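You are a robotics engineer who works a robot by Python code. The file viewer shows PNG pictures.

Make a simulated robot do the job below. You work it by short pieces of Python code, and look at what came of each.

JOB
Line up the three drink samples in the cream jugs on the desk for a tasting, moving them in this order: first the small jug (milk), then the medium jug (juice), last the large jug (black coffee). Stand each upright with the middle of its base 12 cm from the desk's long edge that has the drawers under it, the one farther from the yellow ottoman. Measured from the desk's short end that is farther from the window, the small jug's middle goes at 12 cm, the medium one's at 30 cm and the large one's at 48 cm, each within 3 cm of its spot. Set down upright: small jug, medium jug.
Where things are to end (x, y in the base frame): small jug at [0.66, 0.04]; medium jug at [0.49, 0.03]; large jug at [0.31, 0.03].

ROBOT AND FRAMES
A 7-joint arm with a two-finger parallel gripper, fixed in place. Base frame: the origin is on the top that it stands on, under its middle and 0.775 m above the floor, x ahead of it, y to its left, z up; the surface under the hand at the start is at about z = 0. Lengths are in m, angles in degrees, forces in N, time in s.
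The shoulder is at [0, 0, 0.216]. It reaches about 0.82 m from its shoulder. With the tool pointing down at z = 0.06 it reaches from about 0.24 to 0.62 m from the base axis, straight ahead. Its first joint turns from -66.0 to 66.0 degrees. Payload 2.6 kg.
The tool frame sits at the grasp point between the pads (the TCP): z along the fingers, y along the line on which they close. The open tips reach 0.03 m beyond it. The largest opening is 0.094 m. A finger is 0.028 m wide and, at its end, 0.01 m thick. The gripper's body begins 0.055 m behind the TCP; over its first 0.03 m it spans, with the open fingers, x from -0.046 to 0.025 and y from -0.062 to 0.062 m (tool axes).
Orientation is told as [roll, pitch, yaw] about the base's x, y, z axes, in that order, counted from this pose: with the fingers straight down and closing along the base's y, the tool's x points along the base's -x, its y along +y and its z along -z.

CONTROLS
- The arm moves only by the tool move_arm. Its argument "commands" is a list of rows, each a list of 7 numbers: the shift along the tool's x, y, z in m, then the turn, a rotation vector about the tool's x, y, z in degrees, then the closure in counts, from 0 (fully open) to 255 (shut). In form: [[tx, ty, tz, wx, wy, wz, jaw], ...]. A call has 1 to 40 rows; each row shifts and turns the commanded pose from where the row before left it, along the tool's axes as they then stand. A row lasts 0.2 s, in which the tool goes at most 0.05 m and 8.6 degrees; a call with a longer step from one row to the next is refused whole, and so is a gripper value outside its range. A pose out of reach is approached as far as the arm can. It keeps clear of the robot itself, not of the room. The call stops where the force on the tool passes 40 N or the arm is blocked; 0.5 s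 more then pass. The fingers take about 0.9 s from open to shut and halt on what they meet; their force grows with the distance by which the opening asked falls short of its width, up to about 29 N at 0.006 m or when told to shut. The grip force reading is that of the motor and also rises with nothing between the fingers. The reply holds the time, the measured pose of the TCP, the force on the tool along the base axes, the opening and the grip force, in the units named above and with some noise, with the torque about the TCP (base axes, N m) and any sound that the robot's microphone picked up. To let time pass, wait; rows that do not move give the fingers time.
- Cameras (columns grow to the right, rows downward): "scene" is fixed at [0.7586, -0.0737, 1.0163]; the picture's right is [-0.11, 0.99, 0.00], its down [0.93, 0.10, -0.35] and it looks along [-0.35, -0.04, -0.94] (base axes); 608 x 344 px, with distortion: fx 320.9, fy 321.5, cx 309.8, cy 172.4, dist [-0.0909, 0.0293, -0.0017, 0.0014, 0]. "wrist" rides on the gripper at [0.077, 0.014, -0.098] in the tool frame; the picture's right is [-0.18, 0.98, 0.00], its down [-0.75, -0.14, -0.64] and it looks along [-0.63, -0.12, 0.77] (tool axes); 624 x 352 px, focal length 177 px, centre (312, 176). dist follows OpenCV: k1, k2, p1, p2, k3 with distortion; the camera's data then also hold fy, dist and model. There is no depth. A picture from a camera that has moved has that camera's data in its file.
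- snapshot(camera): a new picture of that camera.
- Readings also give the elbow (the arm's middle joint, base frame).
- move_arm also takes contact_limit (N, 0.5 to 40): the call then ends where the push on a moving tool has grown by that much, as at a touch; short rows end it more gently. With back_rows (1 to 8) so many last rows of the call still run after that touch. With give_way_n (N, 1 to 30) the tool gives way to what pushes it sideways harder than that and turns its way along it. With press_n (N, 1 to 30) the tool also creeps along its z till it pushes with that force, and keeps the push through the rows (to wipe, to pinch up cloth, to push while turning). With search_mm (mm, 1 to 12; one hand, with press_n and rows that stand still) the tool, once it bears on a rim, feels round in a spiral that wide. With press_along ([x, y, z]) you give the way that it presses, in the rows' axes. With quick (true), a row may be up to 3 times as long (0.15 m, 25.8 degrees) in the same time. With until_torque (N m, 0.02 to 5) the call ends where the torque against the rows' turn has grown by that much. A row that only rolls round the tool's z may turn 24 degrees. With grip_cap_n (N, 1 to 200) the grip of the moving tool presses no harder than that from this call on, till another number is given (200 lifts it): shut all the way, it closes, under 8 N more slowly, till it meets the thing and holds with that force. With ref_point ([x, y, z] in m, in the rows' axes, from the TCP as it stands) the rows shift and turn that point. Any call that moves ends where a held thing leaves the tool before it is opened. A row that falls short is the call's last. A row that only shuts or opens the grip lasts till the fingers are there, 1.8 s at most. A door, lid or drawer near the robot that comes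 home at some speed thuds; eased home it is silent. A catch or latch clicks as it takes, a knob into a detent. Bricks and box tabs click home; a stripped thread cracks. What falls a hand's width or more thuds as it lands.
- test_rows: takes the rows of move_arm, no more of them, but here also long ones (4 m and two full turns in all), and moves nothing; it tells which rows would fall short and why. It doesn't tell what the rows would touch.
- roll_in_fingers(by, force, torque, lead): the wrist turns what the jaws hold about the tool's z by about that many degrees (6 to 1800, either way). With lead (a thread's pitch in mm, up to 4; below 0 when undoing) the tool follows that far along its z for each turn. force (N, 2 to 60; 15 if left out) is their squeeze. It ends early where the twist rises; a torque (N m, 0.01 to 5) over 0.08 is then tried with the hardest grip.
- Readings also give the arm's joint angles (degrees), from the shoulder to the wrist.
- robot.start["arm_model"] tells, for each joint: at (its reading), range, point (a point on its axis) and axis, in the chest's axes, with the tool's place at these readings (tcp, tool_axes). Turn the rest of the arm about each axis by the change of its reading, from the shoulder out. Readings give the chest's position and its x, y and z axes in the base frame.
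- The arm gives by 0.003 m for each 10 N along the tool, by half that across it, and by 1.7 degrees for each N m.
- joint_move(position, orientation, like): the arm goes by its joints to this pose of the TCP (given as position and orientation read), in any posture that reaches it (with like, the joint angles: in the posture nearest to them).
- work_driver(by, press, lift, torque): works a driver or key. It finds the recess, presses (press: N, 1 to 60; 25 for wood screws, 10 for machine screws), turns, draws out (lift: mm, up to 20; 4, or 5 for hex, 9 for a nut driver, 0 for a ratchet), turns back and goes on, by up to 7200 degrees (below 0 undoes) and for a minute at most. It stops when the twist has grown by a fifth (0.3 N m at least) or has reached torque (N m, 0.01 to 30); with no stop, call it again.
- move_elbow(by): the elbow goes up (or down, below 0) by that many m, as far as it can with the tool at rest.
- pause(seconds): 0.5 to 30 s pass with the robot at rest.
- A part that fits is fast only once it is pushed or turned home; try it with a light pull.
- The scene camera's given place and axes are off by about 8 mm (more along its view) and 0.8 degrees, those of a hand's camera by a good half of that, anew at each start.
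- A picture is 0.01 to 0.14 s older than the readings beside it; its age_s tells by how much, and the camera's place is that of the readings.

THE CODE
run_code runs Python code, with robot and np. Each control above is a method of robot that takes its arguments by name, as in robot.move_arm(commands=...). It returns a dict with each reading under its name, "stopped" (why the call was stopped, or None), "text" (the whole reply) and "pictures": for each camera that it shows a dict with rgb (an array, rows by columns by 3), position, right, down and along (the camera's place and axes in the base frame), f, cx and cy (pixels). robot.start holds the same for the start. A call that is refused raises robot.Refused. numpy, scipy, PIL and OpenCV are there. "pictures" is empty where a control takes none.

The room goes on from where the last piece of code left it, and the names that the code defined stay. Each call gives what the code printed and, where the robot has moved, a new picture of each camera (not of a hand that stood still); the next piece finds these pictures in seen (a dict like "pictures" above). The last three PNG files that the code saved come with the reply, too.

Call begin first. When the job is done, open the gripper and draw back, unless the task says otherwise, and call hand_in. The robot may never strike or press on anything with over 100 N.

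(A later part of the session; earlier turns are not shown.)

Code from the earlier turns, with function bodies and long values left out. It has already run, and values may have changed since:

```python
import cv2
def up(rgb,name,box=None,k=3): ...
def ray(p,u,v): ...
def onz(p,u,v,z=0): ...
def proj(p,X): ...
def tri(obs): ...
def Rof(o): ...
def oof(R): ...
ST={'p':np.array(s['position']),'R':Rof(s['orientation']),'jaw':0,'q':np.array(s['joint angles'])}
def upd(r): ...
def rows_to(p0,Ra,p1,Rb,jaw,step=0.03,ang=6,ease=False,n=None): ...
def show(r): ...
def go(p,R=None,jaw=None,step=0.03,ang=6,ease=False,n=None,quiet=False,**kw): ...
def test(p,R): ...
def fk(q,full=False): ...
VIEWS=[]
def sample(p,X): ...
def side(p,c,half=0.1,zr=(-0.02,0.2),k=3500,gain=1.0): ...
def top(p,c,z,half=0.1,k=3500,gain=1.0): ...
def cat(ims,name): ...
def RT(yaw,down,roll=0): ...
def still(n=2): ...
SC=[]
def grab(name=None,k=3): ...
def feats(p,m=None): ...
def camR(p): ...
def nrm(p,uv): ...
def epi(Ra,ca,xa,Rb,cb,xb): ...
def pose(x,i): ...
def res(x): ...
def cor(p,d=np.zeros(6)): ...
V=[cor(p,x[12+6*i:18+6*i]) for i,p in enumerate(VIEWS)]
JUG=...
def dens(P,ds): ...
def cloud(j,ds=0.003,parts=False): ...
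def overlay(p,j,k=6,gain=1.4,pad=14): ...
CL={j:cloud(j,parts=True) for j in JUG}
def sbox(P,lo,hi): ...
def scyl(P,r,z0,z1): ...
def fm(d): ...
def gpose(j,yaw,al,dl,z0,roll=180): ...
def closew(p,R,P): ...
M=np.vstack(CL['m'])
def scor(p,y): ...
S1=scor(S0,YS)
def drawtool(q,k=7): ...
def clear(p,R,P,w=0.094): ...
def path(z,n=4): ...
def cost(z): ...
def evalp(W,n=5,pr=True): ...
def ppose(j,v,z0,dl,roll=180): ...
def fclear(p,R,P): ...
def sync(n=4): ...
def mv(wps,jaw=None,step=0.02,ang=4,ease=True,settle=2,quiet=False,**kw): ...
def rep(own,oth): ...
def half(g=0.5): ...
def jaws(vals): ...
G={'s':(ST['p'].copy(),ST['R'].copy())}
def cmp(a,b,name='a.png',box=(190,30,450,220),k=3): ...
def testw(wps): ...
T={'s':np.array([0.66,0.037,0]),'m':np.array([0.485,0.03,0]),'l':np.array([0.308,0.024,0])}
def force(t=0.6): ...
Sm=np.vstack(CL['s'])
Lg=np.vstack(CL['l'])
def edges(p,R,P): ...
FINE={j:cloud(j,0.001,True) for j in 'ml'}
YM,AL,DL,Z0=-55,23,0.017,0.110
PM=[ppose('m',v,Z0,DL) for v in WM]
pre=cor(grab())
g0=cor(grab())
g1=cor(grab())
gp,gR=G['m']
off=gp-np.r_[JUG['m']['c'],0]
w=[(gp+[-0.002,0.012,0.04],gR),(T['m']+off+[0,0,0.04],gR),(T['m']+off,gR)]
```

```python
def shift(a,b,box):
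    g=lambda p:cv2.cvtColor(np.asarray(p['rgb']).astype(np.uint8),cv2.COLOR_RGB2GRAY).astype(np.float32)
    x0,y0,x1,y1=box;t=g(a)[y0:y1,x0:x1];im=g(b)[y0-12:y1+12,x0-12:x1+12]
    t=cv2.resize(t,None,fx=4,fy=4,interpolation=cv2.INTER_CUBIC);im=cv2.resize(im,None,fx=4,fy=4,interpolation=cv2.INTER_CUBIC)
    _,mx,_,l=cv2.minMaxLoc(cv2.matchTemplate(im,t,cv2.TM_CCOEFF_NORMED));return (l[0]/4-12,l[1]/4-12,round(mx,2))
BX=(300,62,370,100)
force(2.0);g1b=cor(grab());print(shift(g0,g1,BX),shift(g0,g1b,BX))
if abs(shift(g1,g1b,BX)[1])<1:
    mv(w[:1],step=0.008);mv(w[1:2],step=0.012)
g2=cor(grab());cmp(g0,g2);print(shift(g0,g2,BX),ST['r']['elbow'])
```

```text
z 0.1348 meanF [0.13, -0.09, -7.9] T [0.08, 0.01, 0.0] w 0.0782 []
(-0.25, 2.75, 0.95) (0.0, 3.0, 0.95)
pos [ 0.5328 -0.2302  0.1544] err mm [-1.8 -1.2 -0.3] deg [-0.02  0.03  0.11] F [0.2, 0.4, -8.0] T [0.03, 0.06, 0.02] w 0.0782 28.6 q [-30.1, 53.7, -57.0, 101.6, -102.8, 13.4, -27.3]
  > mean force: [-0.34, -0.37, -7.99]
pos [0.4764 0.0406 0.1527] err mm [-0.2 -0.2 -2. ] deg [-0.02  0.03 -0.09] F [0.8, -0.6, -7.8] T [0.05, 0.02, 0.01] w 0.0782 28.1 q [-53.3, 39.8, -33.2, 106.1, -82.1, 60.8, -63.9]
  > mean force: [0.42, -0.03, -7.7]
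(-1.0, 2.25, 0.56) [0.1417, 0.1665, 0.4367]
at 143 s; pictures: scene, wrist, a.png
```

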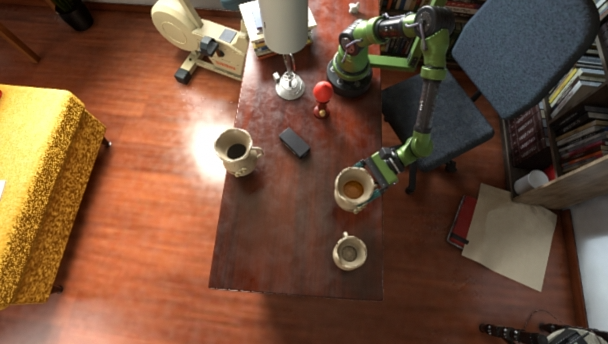

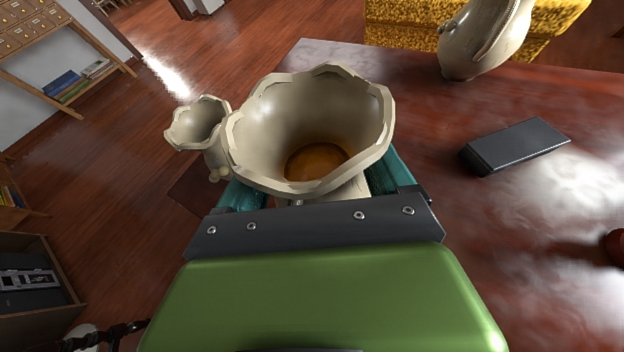

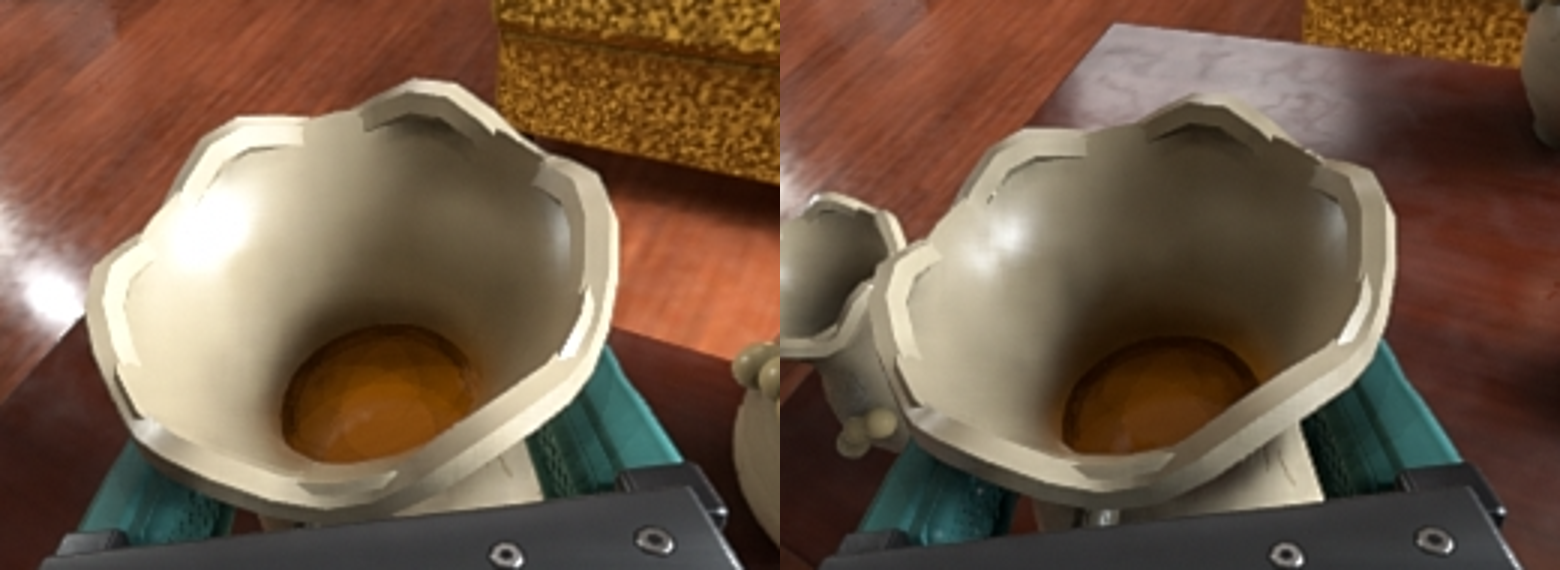

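```python
def place_pose(j,yaw,al,gp,gR,c0,z0,dz=0):
    G0=np.r_[c0,z0];loc=gR.T@(G0-gp);R=RT(yaw,al,180)
    return np.r_[T[j][:2],z0+dz]-R@loc,R
T['m']=np.array([0.486,0.03,0])
pp,Rp=place_pose('m',YM,20,gp,gR,JUG['m']['c'],0.109)
mv([(pp+[0,0,0.03],Rp)],step=0.005,ang=1);mv([(pp+[0,0,0.006],Rp)],step=0.005,contact_limit=3);force();print(pp)
for i in range(12):
    r=mv([(ST['cp']+[0,0,-0.0015],Rp)],step=0.001,ease=False,quiet=True);f=force()
    if f[2]>-1.0:break
g3=cor(grab());cmp(g2,g3)
```

```text
pos [0.4762 0.0405 0.1423] err mm [-1.3 -0.5 -1.7] deg [0.2  0.06 0.09] F [-1.3, 0.6, -7.3] T [0.08, 0.05, 0.0] w 0.0782 28.0 q [-54.2, 43.0, -33.8, 106.1, -84.0, 61.3, -60.2]
  > mean force: [0.49, 0.33, -7.86]
pos [0.4779 0.041  0.1191] err mm [ 0.4 -0.  -0.9] deg [-0.24 -0.    0.02] F [0.4, 0.6, -7.3] T [0.08, 0.04, 0.0] w 0.0782 28.1 q [-53.5, 46.6, -32.8, 105.8, -84.3, 60.3, -56.5]
  > mean force: [-0.07, 0.07, -7.6]
z 0.1192 meanF [-0.06, 0.14, -7.33] T [0.04, 0.07, 0.02] w 0.0782 []
[0.4775 0.041  0.114 ]
z 0.1159 meanF [0.06, -0.01, -7.94] T [0.06, 0.05, 0.03] w 0.0782 []
z 0.1153 meanF [-0.76, 0.13, -4.55] T [0.03, 0.0, 0.01] w 0.0782 []
z 0.1155 meanF [-1.96, 0.98, 2.43] T [-0.04, -0.06, -0.01] w 0.0782 []
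at 152 s; pictures: scene, wrist, a.png
```

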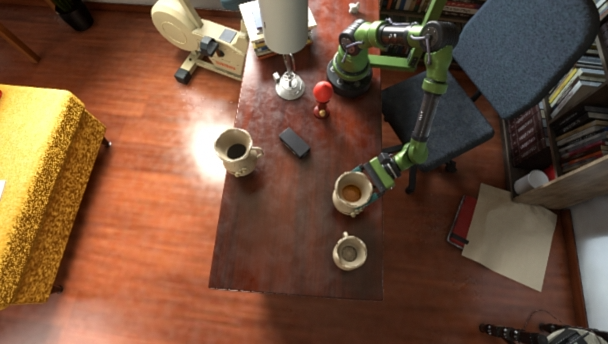

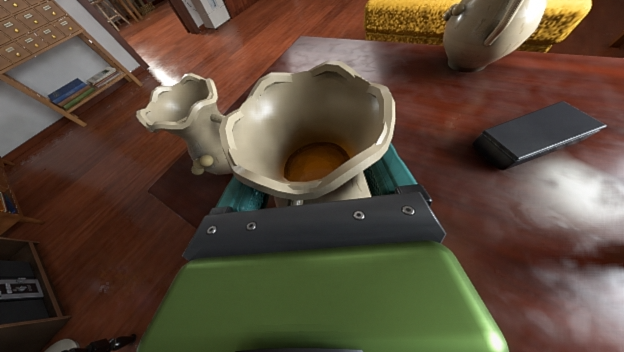

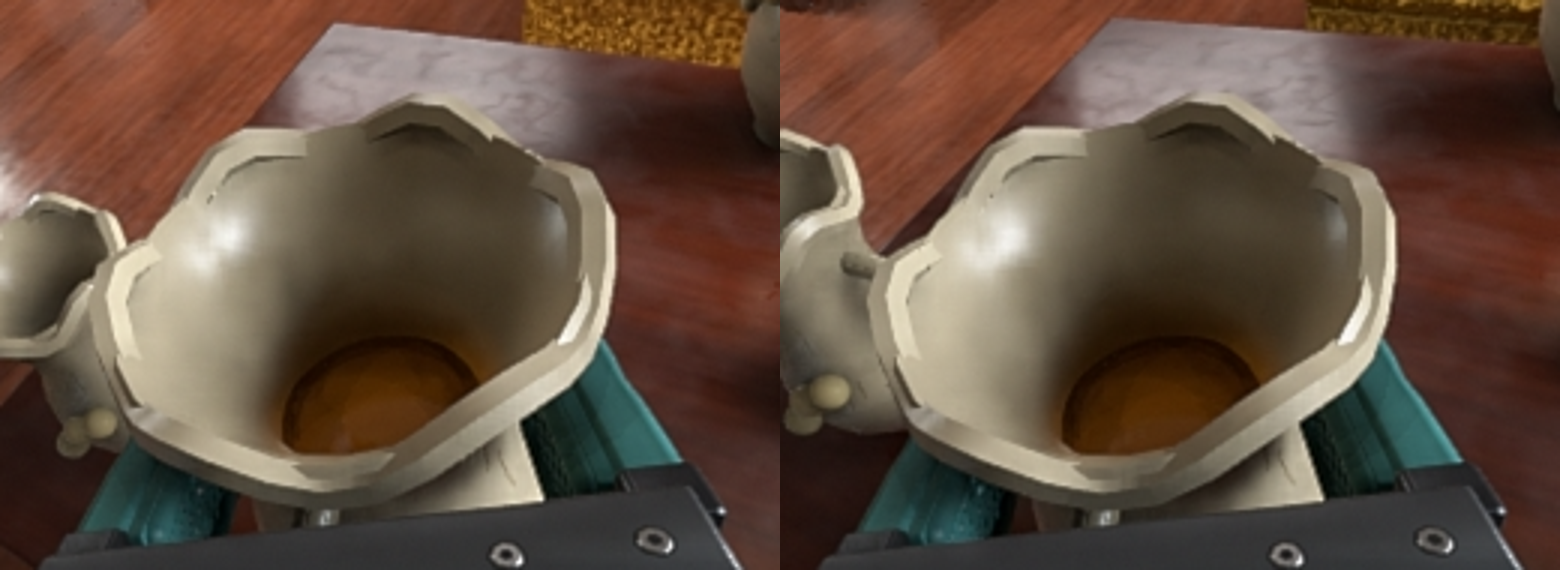

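```python
force();jaws([60,60]);jaws([50,50]);jaws([40,40]);jaws([30,30]);jaws([20,10,0,0])
g4=cor(grab());cmp(g3,g4);print(ST['p'],ST['cp'],ST['r']['elbow'])
JM=dict(JUG['m']);JM['c']=[0.4855,0.0305]
cat([overlay(g4,JM,gain=1.0)],'b.png')
```

```text
z 0.1155 meanF [-1.94, 1.02, 2.58] T [-0.02, -0.06, -0.01] w 0.0782 []
jaw 60 w 0.0782 gf 28.7 F [-0.1, 1.0, -5.5] T [0.06, 0.01, 0.01] None ['mean force: [-0.41, 0.32, -4.95]']
jaw 50 w 0.0781 gf 12.1 F [-0.3, 0.4, -5.1] T [0.05, 0.02, 0.01] None ['mean force: [-0.12, 0.22, -4.89]']
jaw 40 w 0.0799 gf 0.0 F [-0.1, 0.1, 1.2] T [0.04, 0.01, 0.04] None ['mean force: [-0.75, 0.22, -0.67]']
jaw 30 w 0.0826 gf 0.0 F [1.0, 0.2, 0.2] T [-0.07, 0.02, -0.02] None ['mean force: [-0.41, 0.22, 0.14]']
jaw 0 w 0.0938 gf 0.1 F [0.0, -0.2, 0.4] T [0.01, 0.0, -0.01] None ['mean force: [-0.4, 0.25, 0.25]']
[0.4762 0.0409 0.1154] [0.4775 0.041  0.1155] [0.1557, 0.1883, 0.4092]
at 158 s; pictures: scene, wrist, a.png, b.png
```

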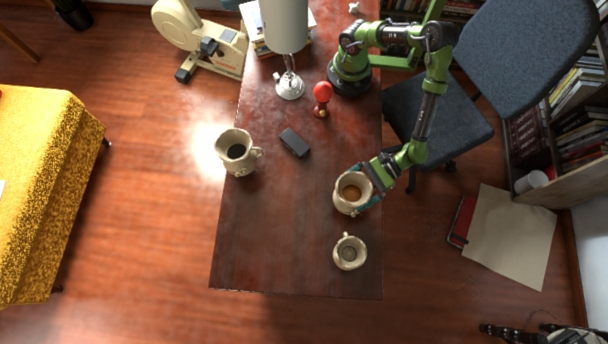

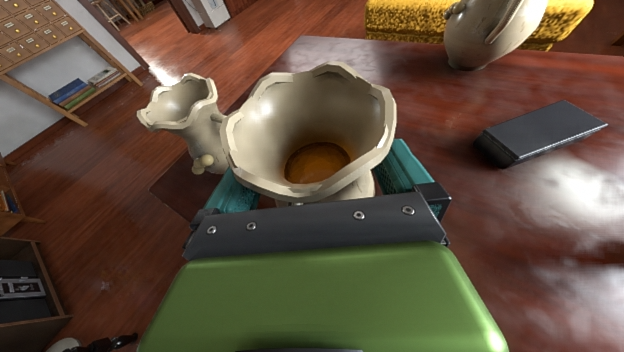

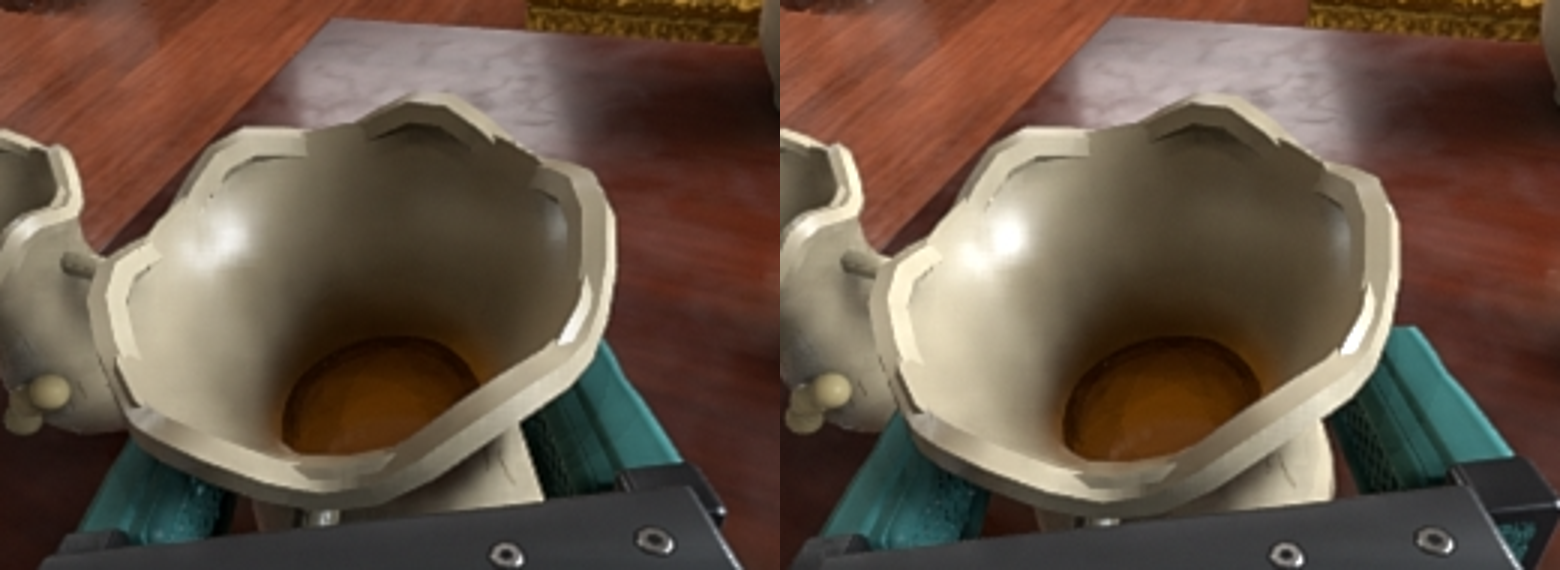

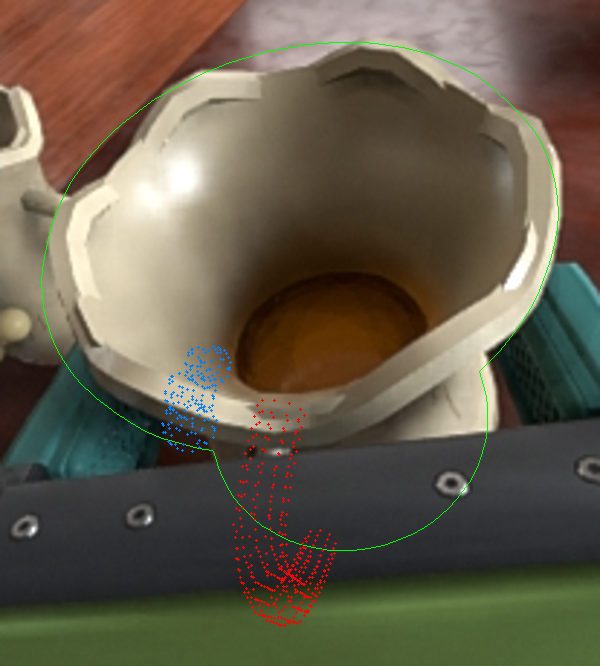

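```python
JM['c']=[0.485,0.030];JUG['m']=JM;CL['m']=cloud('m',parts=True);M=np.vstack(CL['m'])
f=np.array([np.cos(np.radians(YM)),np.sin(np.radians(YM)),0]);p0=ST['cp'].copy()
w=[(p0-f*0.03+[0,0,0.002],Rp),(p0-f*0.068+[0,0,0.02],Rp),(p0-f*0.07+[0,0,0.125],Rp)]
for t in np.linspace(0,1,5): print(fm(clear(w[1][0]*(1-t)+w[2][0]*t,Rp,M)))
if testw(w):
    mv(w[:1],step=0.005,contact_limit=3);mv(w[1:2],step=0.01);g5=cor(grab());print(ST['r']['elbow']);mv(w[2:],step=0.02);print(ST['r']['elbow'])
cat([overlay(g5,'m',gain=1.0)],'b.png')
for yaw in(-62,-68):
  for al in(18,23,28):
   for z0 in(0.115,0.119):
    p,R=gpose('l',yaw,al,0.018,z0)
    a=clear(p,R,Lg)
    print(yaw,al,z0,'palm %.1f motor %.1f'%(a['body']*1e3,a['motor']*1e3),'rim only %.1f'%(1e3*clear(p,R,CL['l'][0])['body']),'up/low',edges(p,R,FINE['l'][0]),'han',*closew(p,R,CL['l'][1]))
```

```text
fing 16.8 body 72.9 motor 72.9 wrist 117.9 cam 109.3
fing 15.8 body 83.7 motor 82.3 wrist 128.0 cam 121.9
fing 23.6 body 93.1 motor 93.1 wrist 138.1 cam 138.3
fing 41.1 body 104.8 motor 102.6 wrist 148.0 cam 156.8
fing 64.0 body 121.1 motor 114.4 wrist 161.1 cam 177.2
every row is in reach
{'stopped': "stopped in row 2: the force on the tool changed by as much as was asked; the commanded pose now lies on the row's line, as far along as the tool got", 'clock': 159.0, 'position': [0.4771, 0.0418, 0.1148], 'orientation': [-0.4, 70.3, 124.6], 'wrist_force': [0.7, 0.0, -0.2], 'torque': [0.03, 0.01, -0.01], 'width': 0.0938, 'grip_force': 0.1, 'joint angles': [-53.6, 47.1, -32.7, 105.9, -84.5, 60.2, -55.4], 'elbow': [0.1557, 0.1883, 0.4092]}
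  > joints allow a turn about the tool's z of: [230.0, -110.0]
  > stopped in row 2: the force on the tool changed by as much as was asked; the commanded pose now lies on the row's line, as far along as the tool got
pos [0.4408 0.0961 0.1359] err mm [ 2.3 -0.6  0.4] deg [-0.2   0.11  0.14] F [-0.6, -0.1, 0.5] T [0.02, 0.01, 0.02] w 0.0938 0.1 q [-53.5, 40.3, -20.6, 106.5, -89.1, 76.6, -61.8]
  > mean force: [0.0, 0.11, 0.27]
[0.1395, 0.1746, 0.4332]
pos [0.4387 0.0975 0.2418] err mm [ 1.4 -0.9  1.3] deg [-0.2   0.11  0.14] F [0.0, 0.5, -0.1] T [0.02, -0.01, -0.02] w 0.0938 0.1 q [-53.9, 26.6, -20.7, 104.1, -91.6, 85.9, -79.7]
  > mean force: [0.05, 0.51, 0.05]
[0.1008, 0.1275, 0.4809]
-62 18 0.115 palm 0.2 motor 0.3 rim only 2.8 up/low ['39.3@z10', '40.4@z30'] han -0.0292 -0.007
-62 18 0.119 palm 1.5 motor 1.5 rim only 3.1 up/low ['40.2@z10', '39.2@z27'] han -0.0286 -0.007
-62 23 0.115 palm -0.7 motor 2.2 rim only -0.7 up/low ['39.5@z8', '40.7@z28'] han -0.0279 -0.007
-62 23 0.119 palm 0.9 motor 3.8 rim only 0.9 up/low ['40.5@z8', '39.4@z29'] han -0.0269 -0.007
-62 28 0.115 palm -2.5 motor 4.7 rim only -2.5 up/low ['39.9@z3', '41.1@z30'] han -0.0259 -0.007
-62 28 0.119 palm -0.6 motor 6.6 rim only -0.6 up/low ['41.3@z-4', '39.7@z30'] han -0.0239 -0.007
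-68 18 0.115 palm -2.0 motor -2.1 rim only 2.8 up/low ['39.4@z11', '40.5@z29'] han -0.0222 -0.0031
-68 18 0.119 palm -0.8 motor -0.9 rim only 3.1 up/low ['40.3@z11', '39.1@z25'] han -0.0213 -0.0031
-68 23 0.115 palm -0.7 motor -0.1 rim only -0.7 up/low ['39.6@z6', '40.6@z29'] han -0.0213 -0.0031
-68 23 0.119 palm 0.9 motor 1.5 rim only 0.9 up/low ['40.6@z6', '39.3@z26'] han -0.0199 -0.0031
-68 28 0.115 palm -2.5 motor 2.4 rim only -2.5 up/low ['39.8@z5', '40.9@z28'] han -0.0199 -0.0031
-68 28 0.119 palm -0.6 motor 4.3 rim only -0.6 up/low ['41.3@z-2', '39.6@z28'] han -0.0185 -0.0031
at 166 s; pictures: scene, wrist, b.png
```

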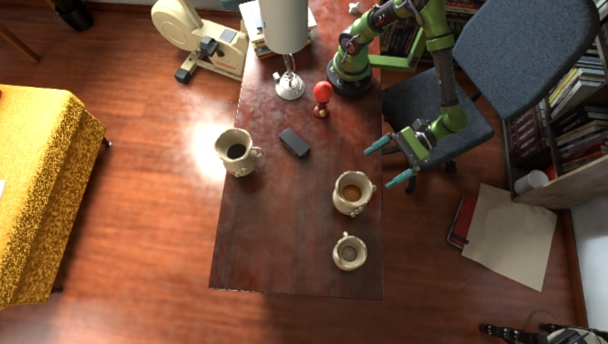

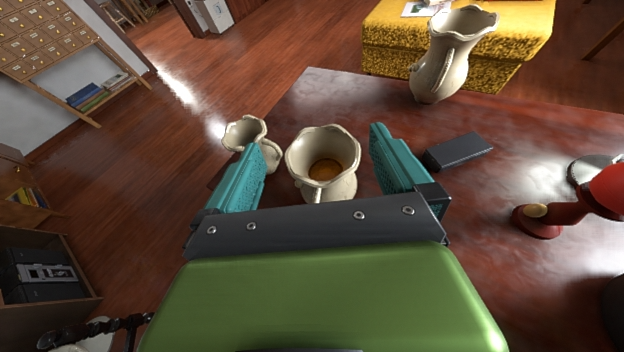

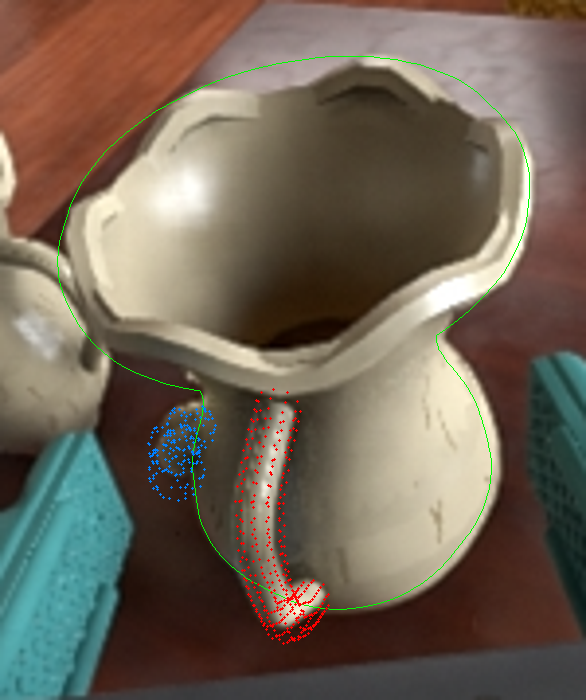

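```python
YL,AL,DL,Z0=-61,20,0.020,0.117
WL=[[YL,AL,.10,.11,0,0],[YL,AL,.085,.015,0,0],[YL,AL,.04,.003,0,0],[YL,AL,.015,0,0,0],[YL,AL,0,0,0,0]]
PL=[ppose('l',v,Z0,DL) for v in WL]
# red ornament and black box
pv=cor(VIEWS[-1])
print('red top',tri([(S1,968/3,275/3),(V[9],575,292)]),'red base',onz(S1,962/3,335/3,0.01))
print('box',[onz(S1,190+u/6,100+v/6,0.02) for u,v in[(535,215),(595,165),(722,290),(660,347)]])
RED=np.array([[0.165,-0.09,z] for z in np.linspace(0,0.16,17)])
for p,R in PL: print(p,fm(clear(p,R,Lg)),'| red axis %.0f'%(1e3*min(clear(p,R,RED).values())),'wrist',p-R[:,2]*.2)
print(edges(*PL[-1],FINE['l'][0]),closew(*PL[-1],CL['l'][1]))
testw(PL)
```

```text
red top (array([ 0.1644, -0.089 ,  0.1376]), [0.0029, 0.0029]) red base [ 0.1658 -0.0964  0.01  ]
box [array([ 0.2819, -0.2285,  0.02  ]), array([ 0.2462, -0.1986,  0.02  ]), array([ 0.3165, -0.1153,  0.02  ]), array([ 0.355 , -0.1458,  0.02  ])]
[ 0.3359 -0.2331  0.2338] fing 65.4 body 136.2 motor 134.9 wrist 180.1 cam 185.0 | red axis 120 wrist [ 0.2448 -0.0687  0.3022]
[ 0.3432 -0.2462  0.1388] fing 16.9 body 89.0 motor 89.5 wrist 133.5 cam 123.3 | red axis 55 wrist [ 0.2521 -0.0818  0.2072]
[ 0.365  -0.2856  0.1268] fing 14.0 body 42.7 motor 43.0 wrist 87.0 cam 76.9 | red axis 75 wrist [ 0.2739 -0.1212  0.1952]
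[ 0.3771 -0.3074  0.1238] fing 7.6 body 18.0 motor 18.3 wrist 62.4 cam 52.4 | red axis 92 wrist [ 0.286  -0.1431  0.1922]
[ 0.3844 -0.3206  0.1238] fing 6.8 body 3.4 motor 4.1 wrist 48.3 cam 38.6 | red axis 104 wrist [ 0.2933 -0.1562  0.1922]
['39.9@z10', '39.7@z29'] (np.float64(-0.0289), np.float64(-0.0077))
every row is in reach
at 166 s; pictures: scene, wrist
```

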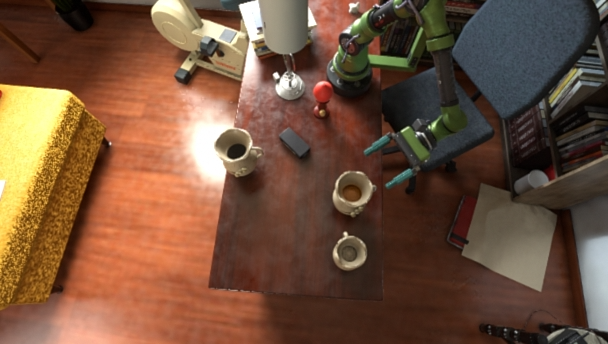

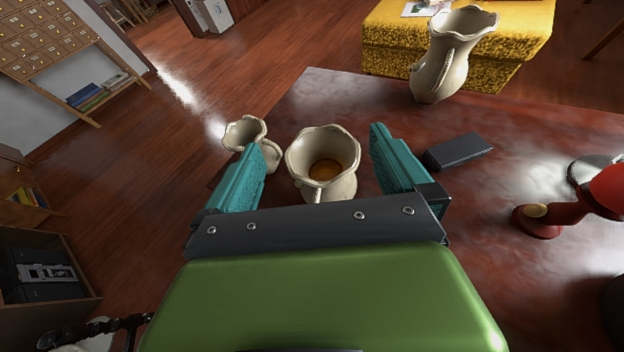

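```python
YL=-62
WL=[[-78,AL,.085,.13,0,0],[-78,AL,.08,.02,0,0],[-72,AL,.04,.003,0,0],[-65,AL,.015,0,0,0],[YL,AL,0,0,0,0]]
PL=[ppose('l',v,Z0,DL) for v in WL]
for p,R in PL: print(p,fm(clear(p,R,Lg)),'| red axis %.0f med %.0f'%(1e3*min(clear(p,R,RED).values()),1e3*min(clear(p,R,M).values())),'wrist',p-R[:,2]*.2)
if testw(PL):
    r=mv(PL[:1],step=0.03,ang=5);print(r['elbow'])
    if not r['stopped']:
        half(0.7);r=mv(PL[1:2],step=0.015);print(r['elbow'])
pb=cor(grab())
cat([overlay(pb,'l',gain=1.0)],'a.png')
```

```text
[ 0.3719 -0.2355  0.2538] fing 71.5 body 134.5 motor 129.1 wrist 175.6 cam 188.6 | red axis 177 med 158 wrist [ 0.3328 -0.0516  0.3222]
[ 0.373  -0.2404  0.1438] fing 25.5 body 81.5 motor 81.5 wrist 126.5 cam 120.3 | red axis 136 med 89 wrist [ 0.3339 -0.0565  0.2122]
[ 0.3753 -0.2811  0.1268] fing 14.0 body 39.0 motor 39.1 wrist 84.0 cam 77.0 | red axis 113 med 121 wrist [ 0.3173 -0.1023  0.1952]
[ 0.3792 -0.3064  0.1238] fing 7.6 body 16.5 motor 16.6 wrist 61.5 cam 52.4 | red axis 102 med 154 wrist [ 0.2998 -0.136   0.1922]
[ 0.3847 -0.3204  0.1238] fing 6.8 body 3.4 motor 3.7 wrist 48.3 cam 38.6 | red axis 106 med 169 wrist [ 0.2964 -0.1545  0.1922]
every row is in reach
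pos [ 0.3733 -0.236   0.2549] err mm [ 1.4 -0.5  1.1] deg [0.08 0.09 0.01] F [-0.1, 0.0, -0.6] T [0.01, 0.0, 0.01] w 0.0938 0.1 q [-25.9, 14.8, -38.8, 120.9, -100.0, 61.9, -68.9]
  > mean force: [0.27, -0.09, -0.28]
[0.0968, 0.0264, 0.5127]
pos [ 0.3728 -0.241   0.1429] err mm [-0.2 -0.6 -0.9] deg [0.08 0.09 0.11] F [-0.3, -0.2, 0.4] T [-0.01, 0.0, -0.02] w 0.0938 0.2 q [-20.2, 33.3, -34.2, 124.4, -107.1, 54.3, -40.9]
  > mean force: [-0.11, -0.29, -0.13]
[0.1813, 0.0509, 0.4632]
at 173 s; pictures: scene, wrist, a.png
```

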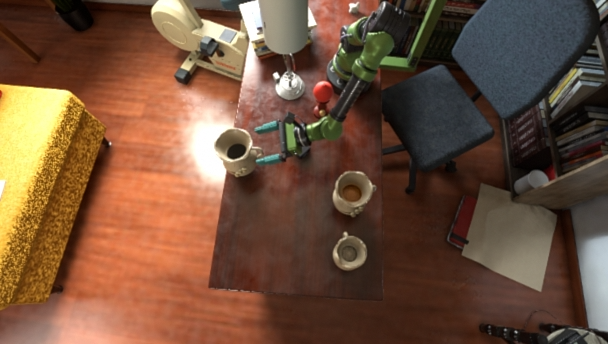

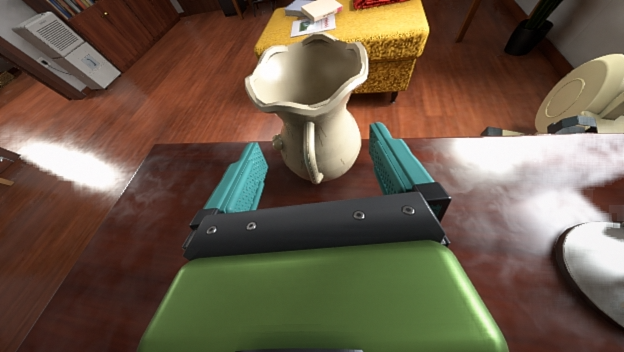

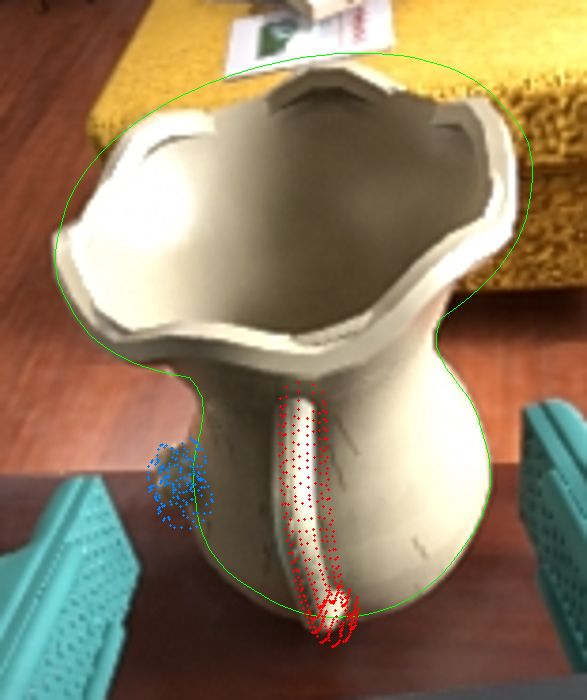

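```python
JUG['l'].update(c=[0.3945,-0.3358],sz=1.30,sr=1.33,h=97.5);CL['l']=cloud('l',parts=True);Lg=np.vstack(CL['l']);FINE['l']=cloud('l',0.001,True)
PL=[ppose('l',v,0.116,DL) for v in WL]
half(0.3);r=mv([PL[2]],step=0.006,ang=1.0,contact_limit=3);rep(Lg,M)
pc=cor(grab())
cat([overlay(pb,'l',gain=1.0),overlay(pc,'l',gain=1.0),overlay(V[13],'l',gain=1.0)],'a.png')
cat([overlay(V[6],'l',gain=1.6),overlay(V[12],'l',gain=1.0),overlay(V[9],'l',gain=1.0)],'b.png')
```

```text
pos [ 0.3754 -0.2788  0.1251] err mm [-0.9  1.1 -0.7] deg [ 0.03 -0.1  -0.22] F [-0.7, 0.4, -1.0] T [0.01, 0.03, -0.03] w 0.0938 0.0 q [-13.4, 36.8, -35.3, 125.1, -124.3, 48.1, -26.0]
  > mean force: [-0.25, 0.05, 0.31]
   own fing 14.1 palm 40.1 motor 40.3 | other 118.4 wrist
at 177 s; pictures: scene, wrist, a.png, b.png
```

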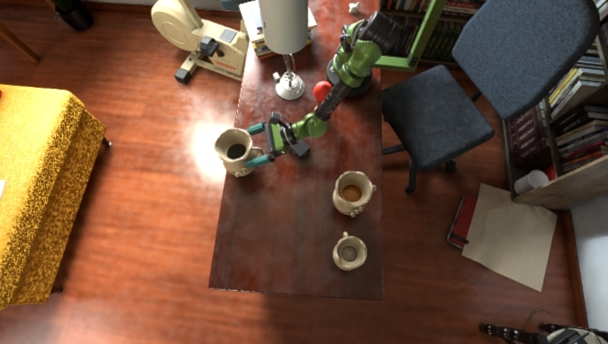

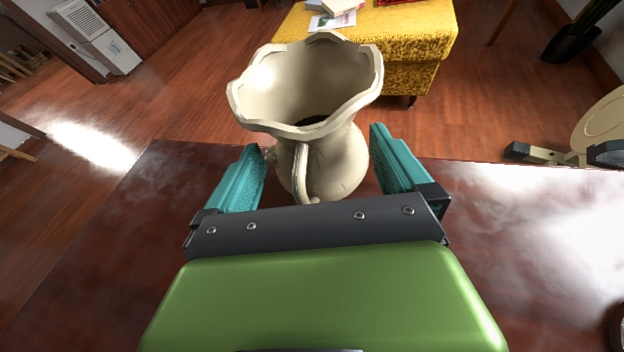

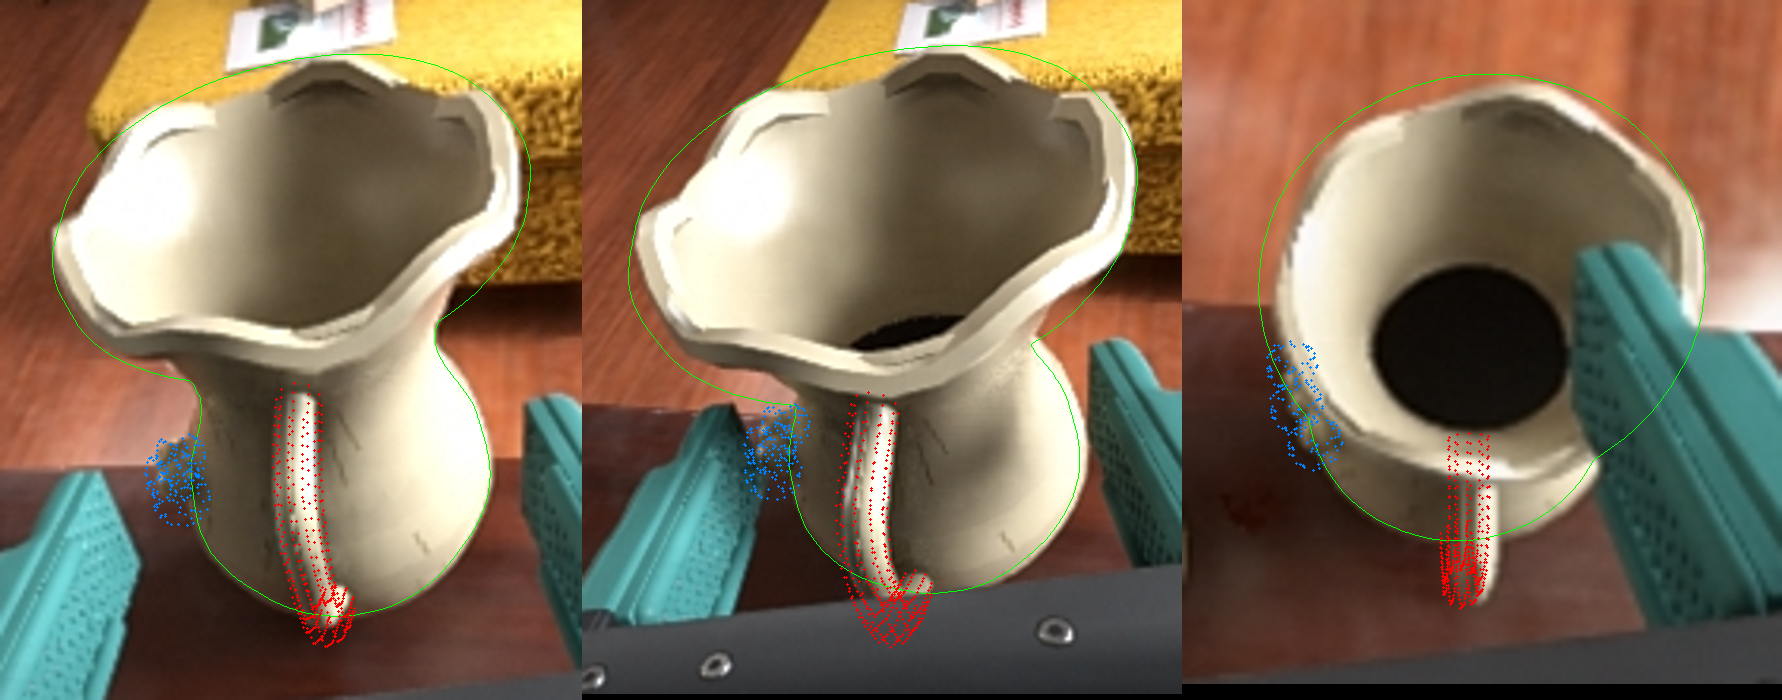

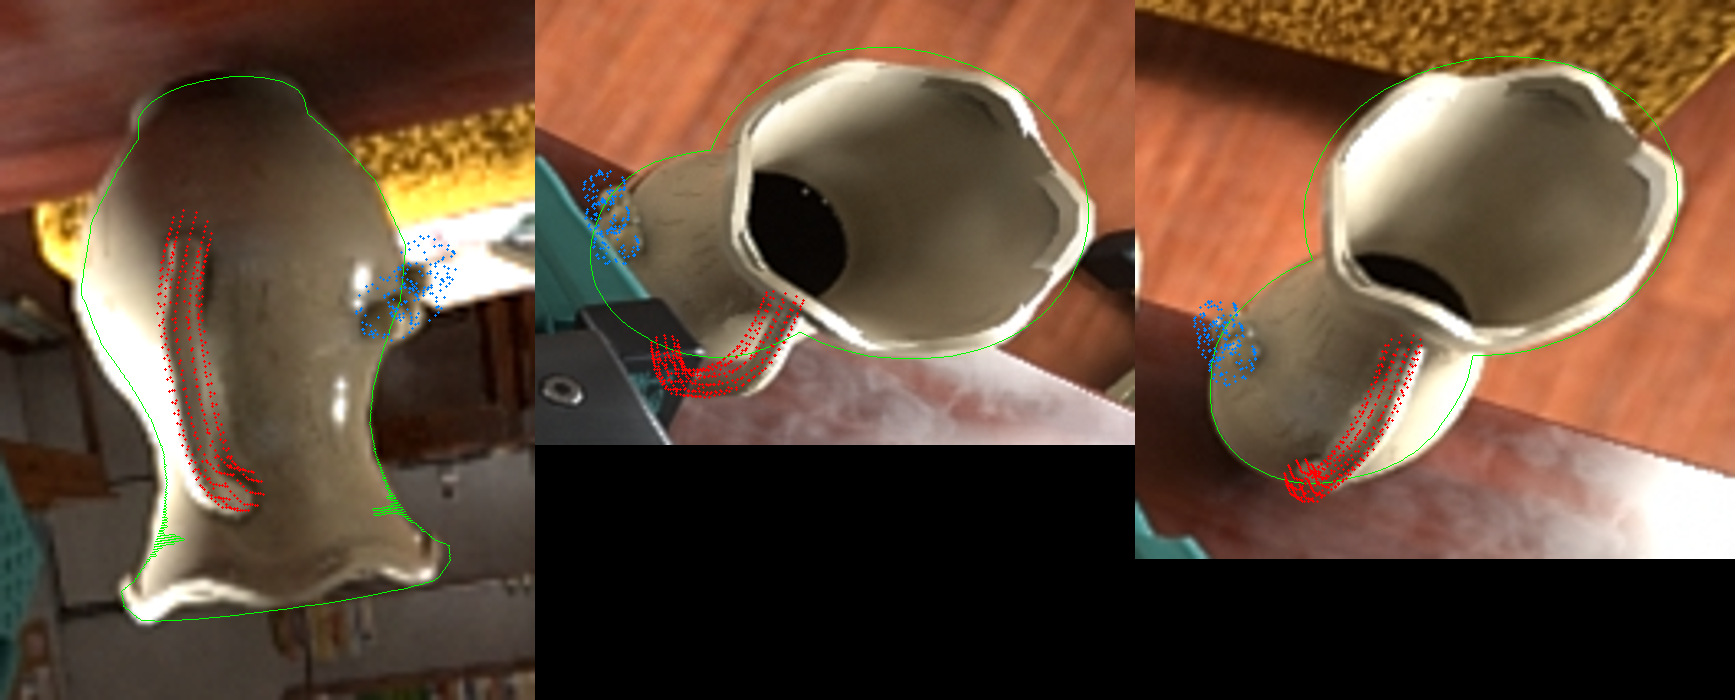

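```python
JUG['l'].update(c=[0.3935,-0.336],h=98.5);CL['l']=cloud('l',parts=True);Lg=np.vstack(CL['l']);FINE['l']=cloud('l',0.001,True)
for v in([-68,AL,.026,.001,0,0],[-65,AL,.015,0,0,0],[-63,AL,.007,0,0,0],[YL,AL,0,0,0,0]):
    half(0.3);r=mv([ppose('l',v,0.116,DL)],step=0.004,ang=1.0,contact_limit=3)
    if r['stopped'] or rep(Lg,M)<0.004:break
pre=cor(grab())
print('neck',closew(ST['p'],ST['R'],FINE['l'][0]),closew(ST['p'],ST['R'],FINE['l'][1]),(np.r_[JUG['l']['c'],0.116]-ST['p'])@ST['R'])
cat([overlay(pre,'l',gain=1.0)],'a.png')
up(SC[-1]['rgb'],'b.png',(200,70,350,200),6)
```

```text
pos [ 0.3756 -0.2952  0.1245] err mm [-1.1 -0.7  0.7] deg [ 0.04 -0.1   0.08] F [0.1, -0.3, 0.6] T [0.03, 0.0, 0.01] w 0.0938 0.1 q [-9.6, 36.7, -35.4, 126.3, -136.9, 47.2, -18.3]
  > mean force: [-0.23, -0.41, -0.24]
   own fing 8.2 palm 26.2 motor 26.2 | other 141.1 wrist
pos [ 0.3798 -0.3055  0.1242] err mm [ 0.6 -0.1  1.4] deg [ 0.04 -0.09 -0.22] F [0.4, -0.1, -0.5] T [-0.01, 0.01, 0.03] w 0.0938 0.1 q [-6.6, 36.7, -34.9, 126.1, -144.5, 47.0, -14.3]
  > mean force: [0.41, 0.23, -0.17]
   own fing 7.5 palm 16.6 motor 16.6 | other 152.8 wrist
pos [ 0.382  -0.3134  0.1223] err mm [ 0.2 -0.4 -0.5] deg [ 0.05 -0.09 -0.32] F [0.2, 0.4, -0.1] T [0.03, -0.02, 0.0] w 0.0938 0.1 q [-4.2, 36.7, -34.4, 125.9, -150.0, 47.0, -11.7]
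  > mean force: [0.29, -0.11, -0.13]
   own fing 6.3 palm 9.0 motor 9.0 | other 162.0 wrist
pos [ 0.3843 -0.3184  0.1224] err mm [-0.4  1.  -0.4] deg [ 0.05 -0.09 -0.02] F [0.0, 0.6, 0.1] T [0.0, 0.01, 0.01] w 0.0938 0.0 q [-2.6, 37.0, -34.0, 125.3, -153.3, 46.9, -10.1]
  > mean force: [0.14, -0.12, -0.34]
   own fing 6.3 palm 4.5 motor 4.6 | other 167.8 wrist
neck (np.float64(-0.0397), np.float64(0.0402)) (np.float64(-0.0285), np.float64(-0.007)) [0.0008 0.0001 0.0209]
at 183 s; pictures: scene, wrist, a.png, b.png
```

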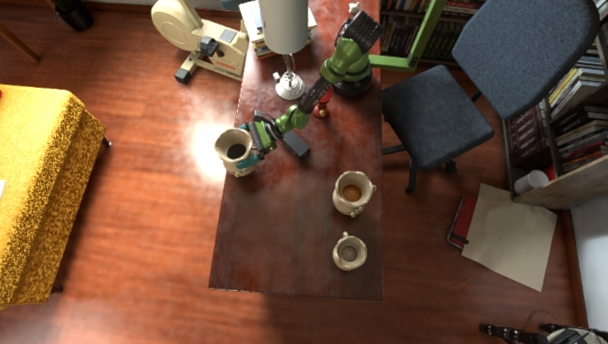

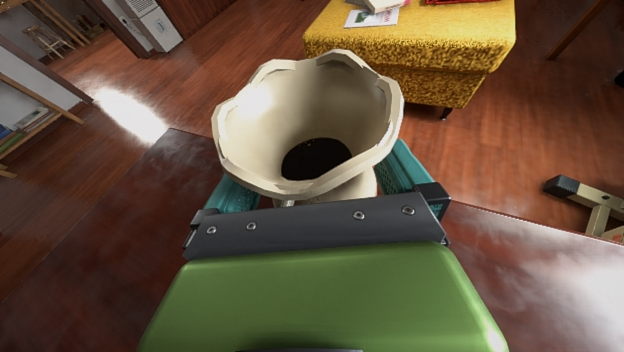

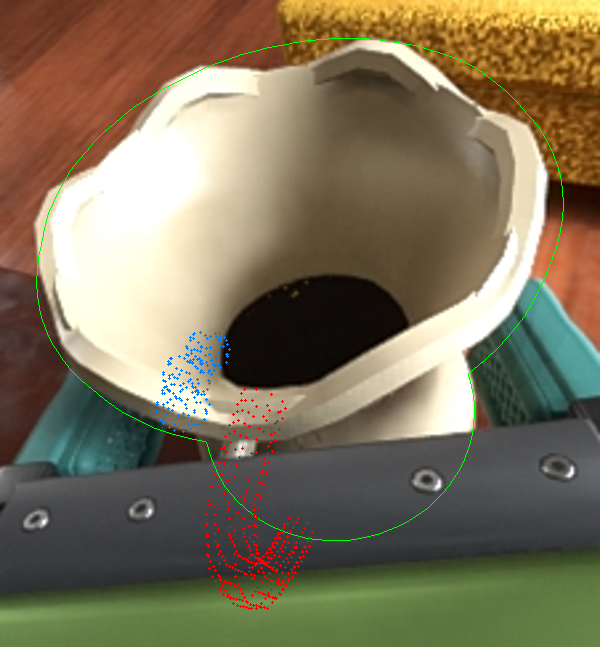

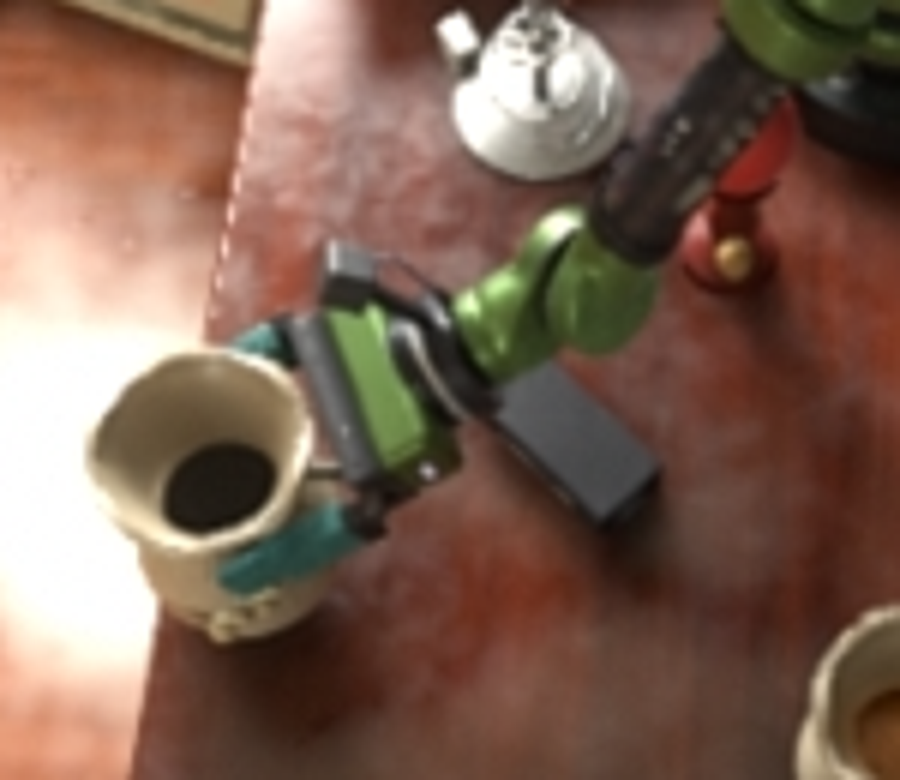

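```python
half(0.4);r=mv([ppose('l',[YL,AL,0,0,0.0007,0],0.116,0.018)],step=0.002,contact_limit=3);rep(Lg,M)
print((np.r_[JUG['l']['c'],0.116]-ST['p'])@ST['R'])
pre2=cor(grab())
if not r['stopped']:
  for v in(12,22,32,42,52,62,72):
    r=jaws([v,v,v])
    if r['grip_force']>27:break
  jaws([110,110])
g0=cor(grab());cmp(pre2,g0);G['l']=(ST['p'].copy(),ST['R'].copy());print(G['l'][0])
```

```text
{'stopped': "stopped in row 3: the force on the tool changed by as much as was asked; the commanded pose now lies on the row's line, as far along as the tool got", 'clock': 184.6, 'position': [0.3844, -0.3188, 0.1225], 'orientation': [-0.5, 70.0, 117.7], 'wrist_force': [0.8, 0.4, -0.2], 'torque': [0.0, -0.04, 0.01], 'width': 0.0938, 'grip_force': 0.1, 'joint angles': [-2.5, 37.0, -34.0, 125.2, -153.2, 46.8, -10.2], 'elbow': [0.2051, -0.0039, 0.4508]}
  > joints allow a turn about the tool's z of: [230.0, -190.0]
  > stopped in row 3: the force on the tool changed by as much as was asked; the commanded pose now lies on the row's line, as far along as the tool got
   own fing 6.2 palm 4.1 motor 4.2 | other 167.4 wrist
[0.0006 0.0003 0.0205]
[ 0.3846 -0.3186  0.1224]
at 187 s; pictures: scene, wrist, a.png
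```

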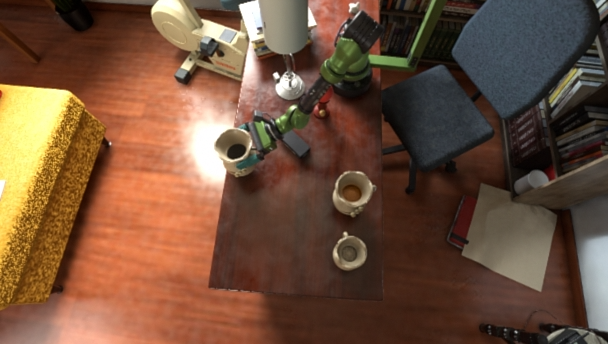

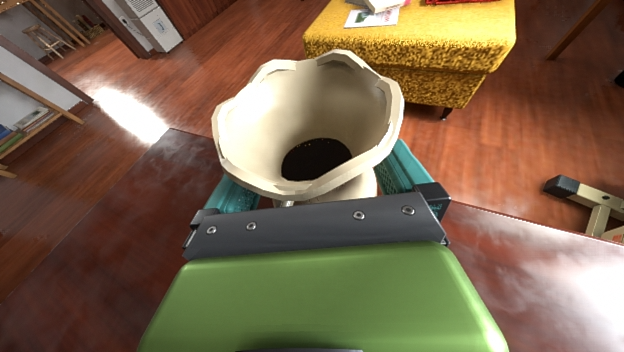

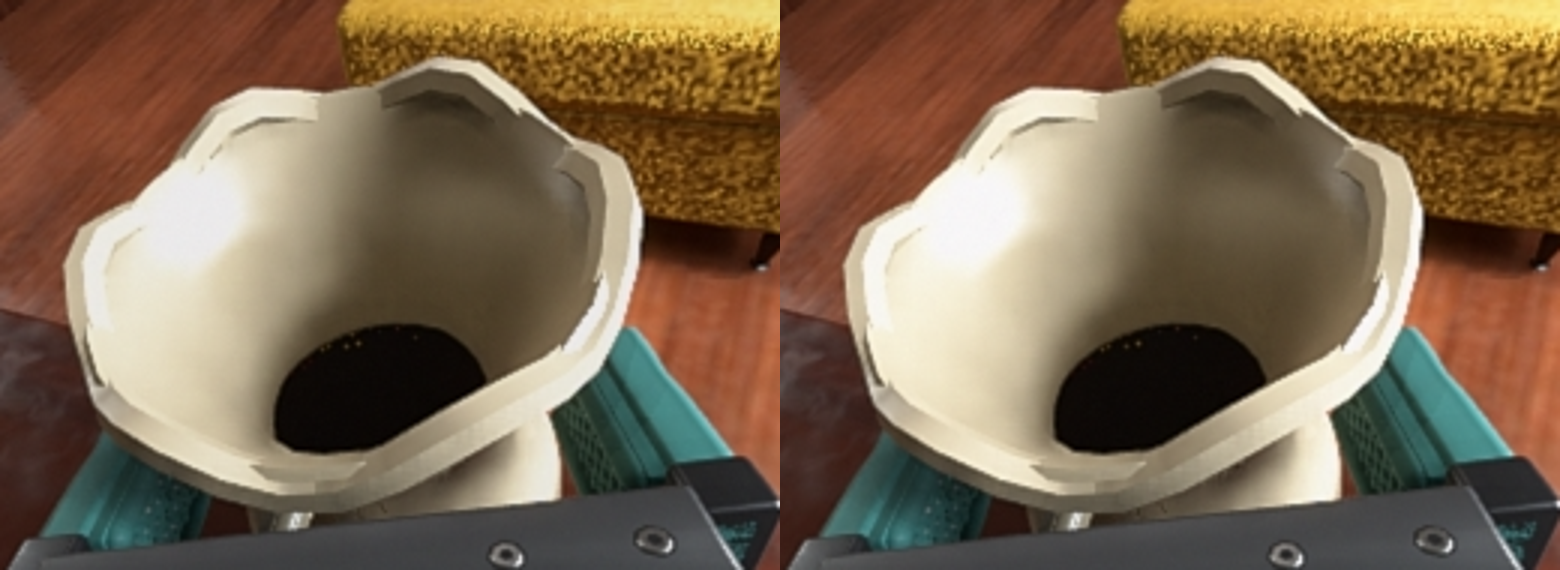

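```python
print(shift(pre,g0,(300,55,380,95)))
for v in(12,22,32,42,52,62,72):
    r=jaws([v,v,v])
    if r['grip_force']>27:break
jaws([110,110])
g0=cor(grab());cmp(pre2,g0);G['l']=(ST['p'].copy(),ST['R'].copy());print(G['l'][0],shift(pre2,g0,(300,55,380,95)))
```

```text
(0.25, 0.25, 0.99)
jaw 12 w 0.0901 gf 0.0 F [-0.3, -0.4, 0.1] T [-0.04, -0.01, 0.01] None ['mean force: [-0.03, 0.05, -0.03]']
jaw 22 w 0.0855 gf 0.0 F [0.0, 0.3, 0.3] T [-0.03, 0.01, -0.03] None ['mean force: [-0.01, -0.1, 0.07]']
jaw 32 w 0.0821 gf 0.9 F [1.1, 0.1, 0.6] T [0.02, 0.02, 0.0] None ['mean force: [0.98, 0.37, 0.05]']
jaw 42 w 0.0814 gf 14.7 F [1.4, 1.5, 0.1] T [0.0, 0.04, 0.02] None ['mean force: [1.43, 1.1, 0.16]']
jaw 52 w 0.0814 gf 28.3 F [0.7, 0.6, 0.4] T [-0.07, 0.04, -0.02] None ['mean force: [1.09, 0.93, 0.04]']
jaw 110 w 0.0814 gf 28.8 F [0.1, 1.5, 0.2] T [-0.04, 0.03, 0.0] None ['mean force: [1.06, 1.24, -0.04]']
[ 0.3851 -0.3178  0.123 ] (1.0, -0.25, 0.99)
at 193 s; pictures: scene, wrist, a.png
```

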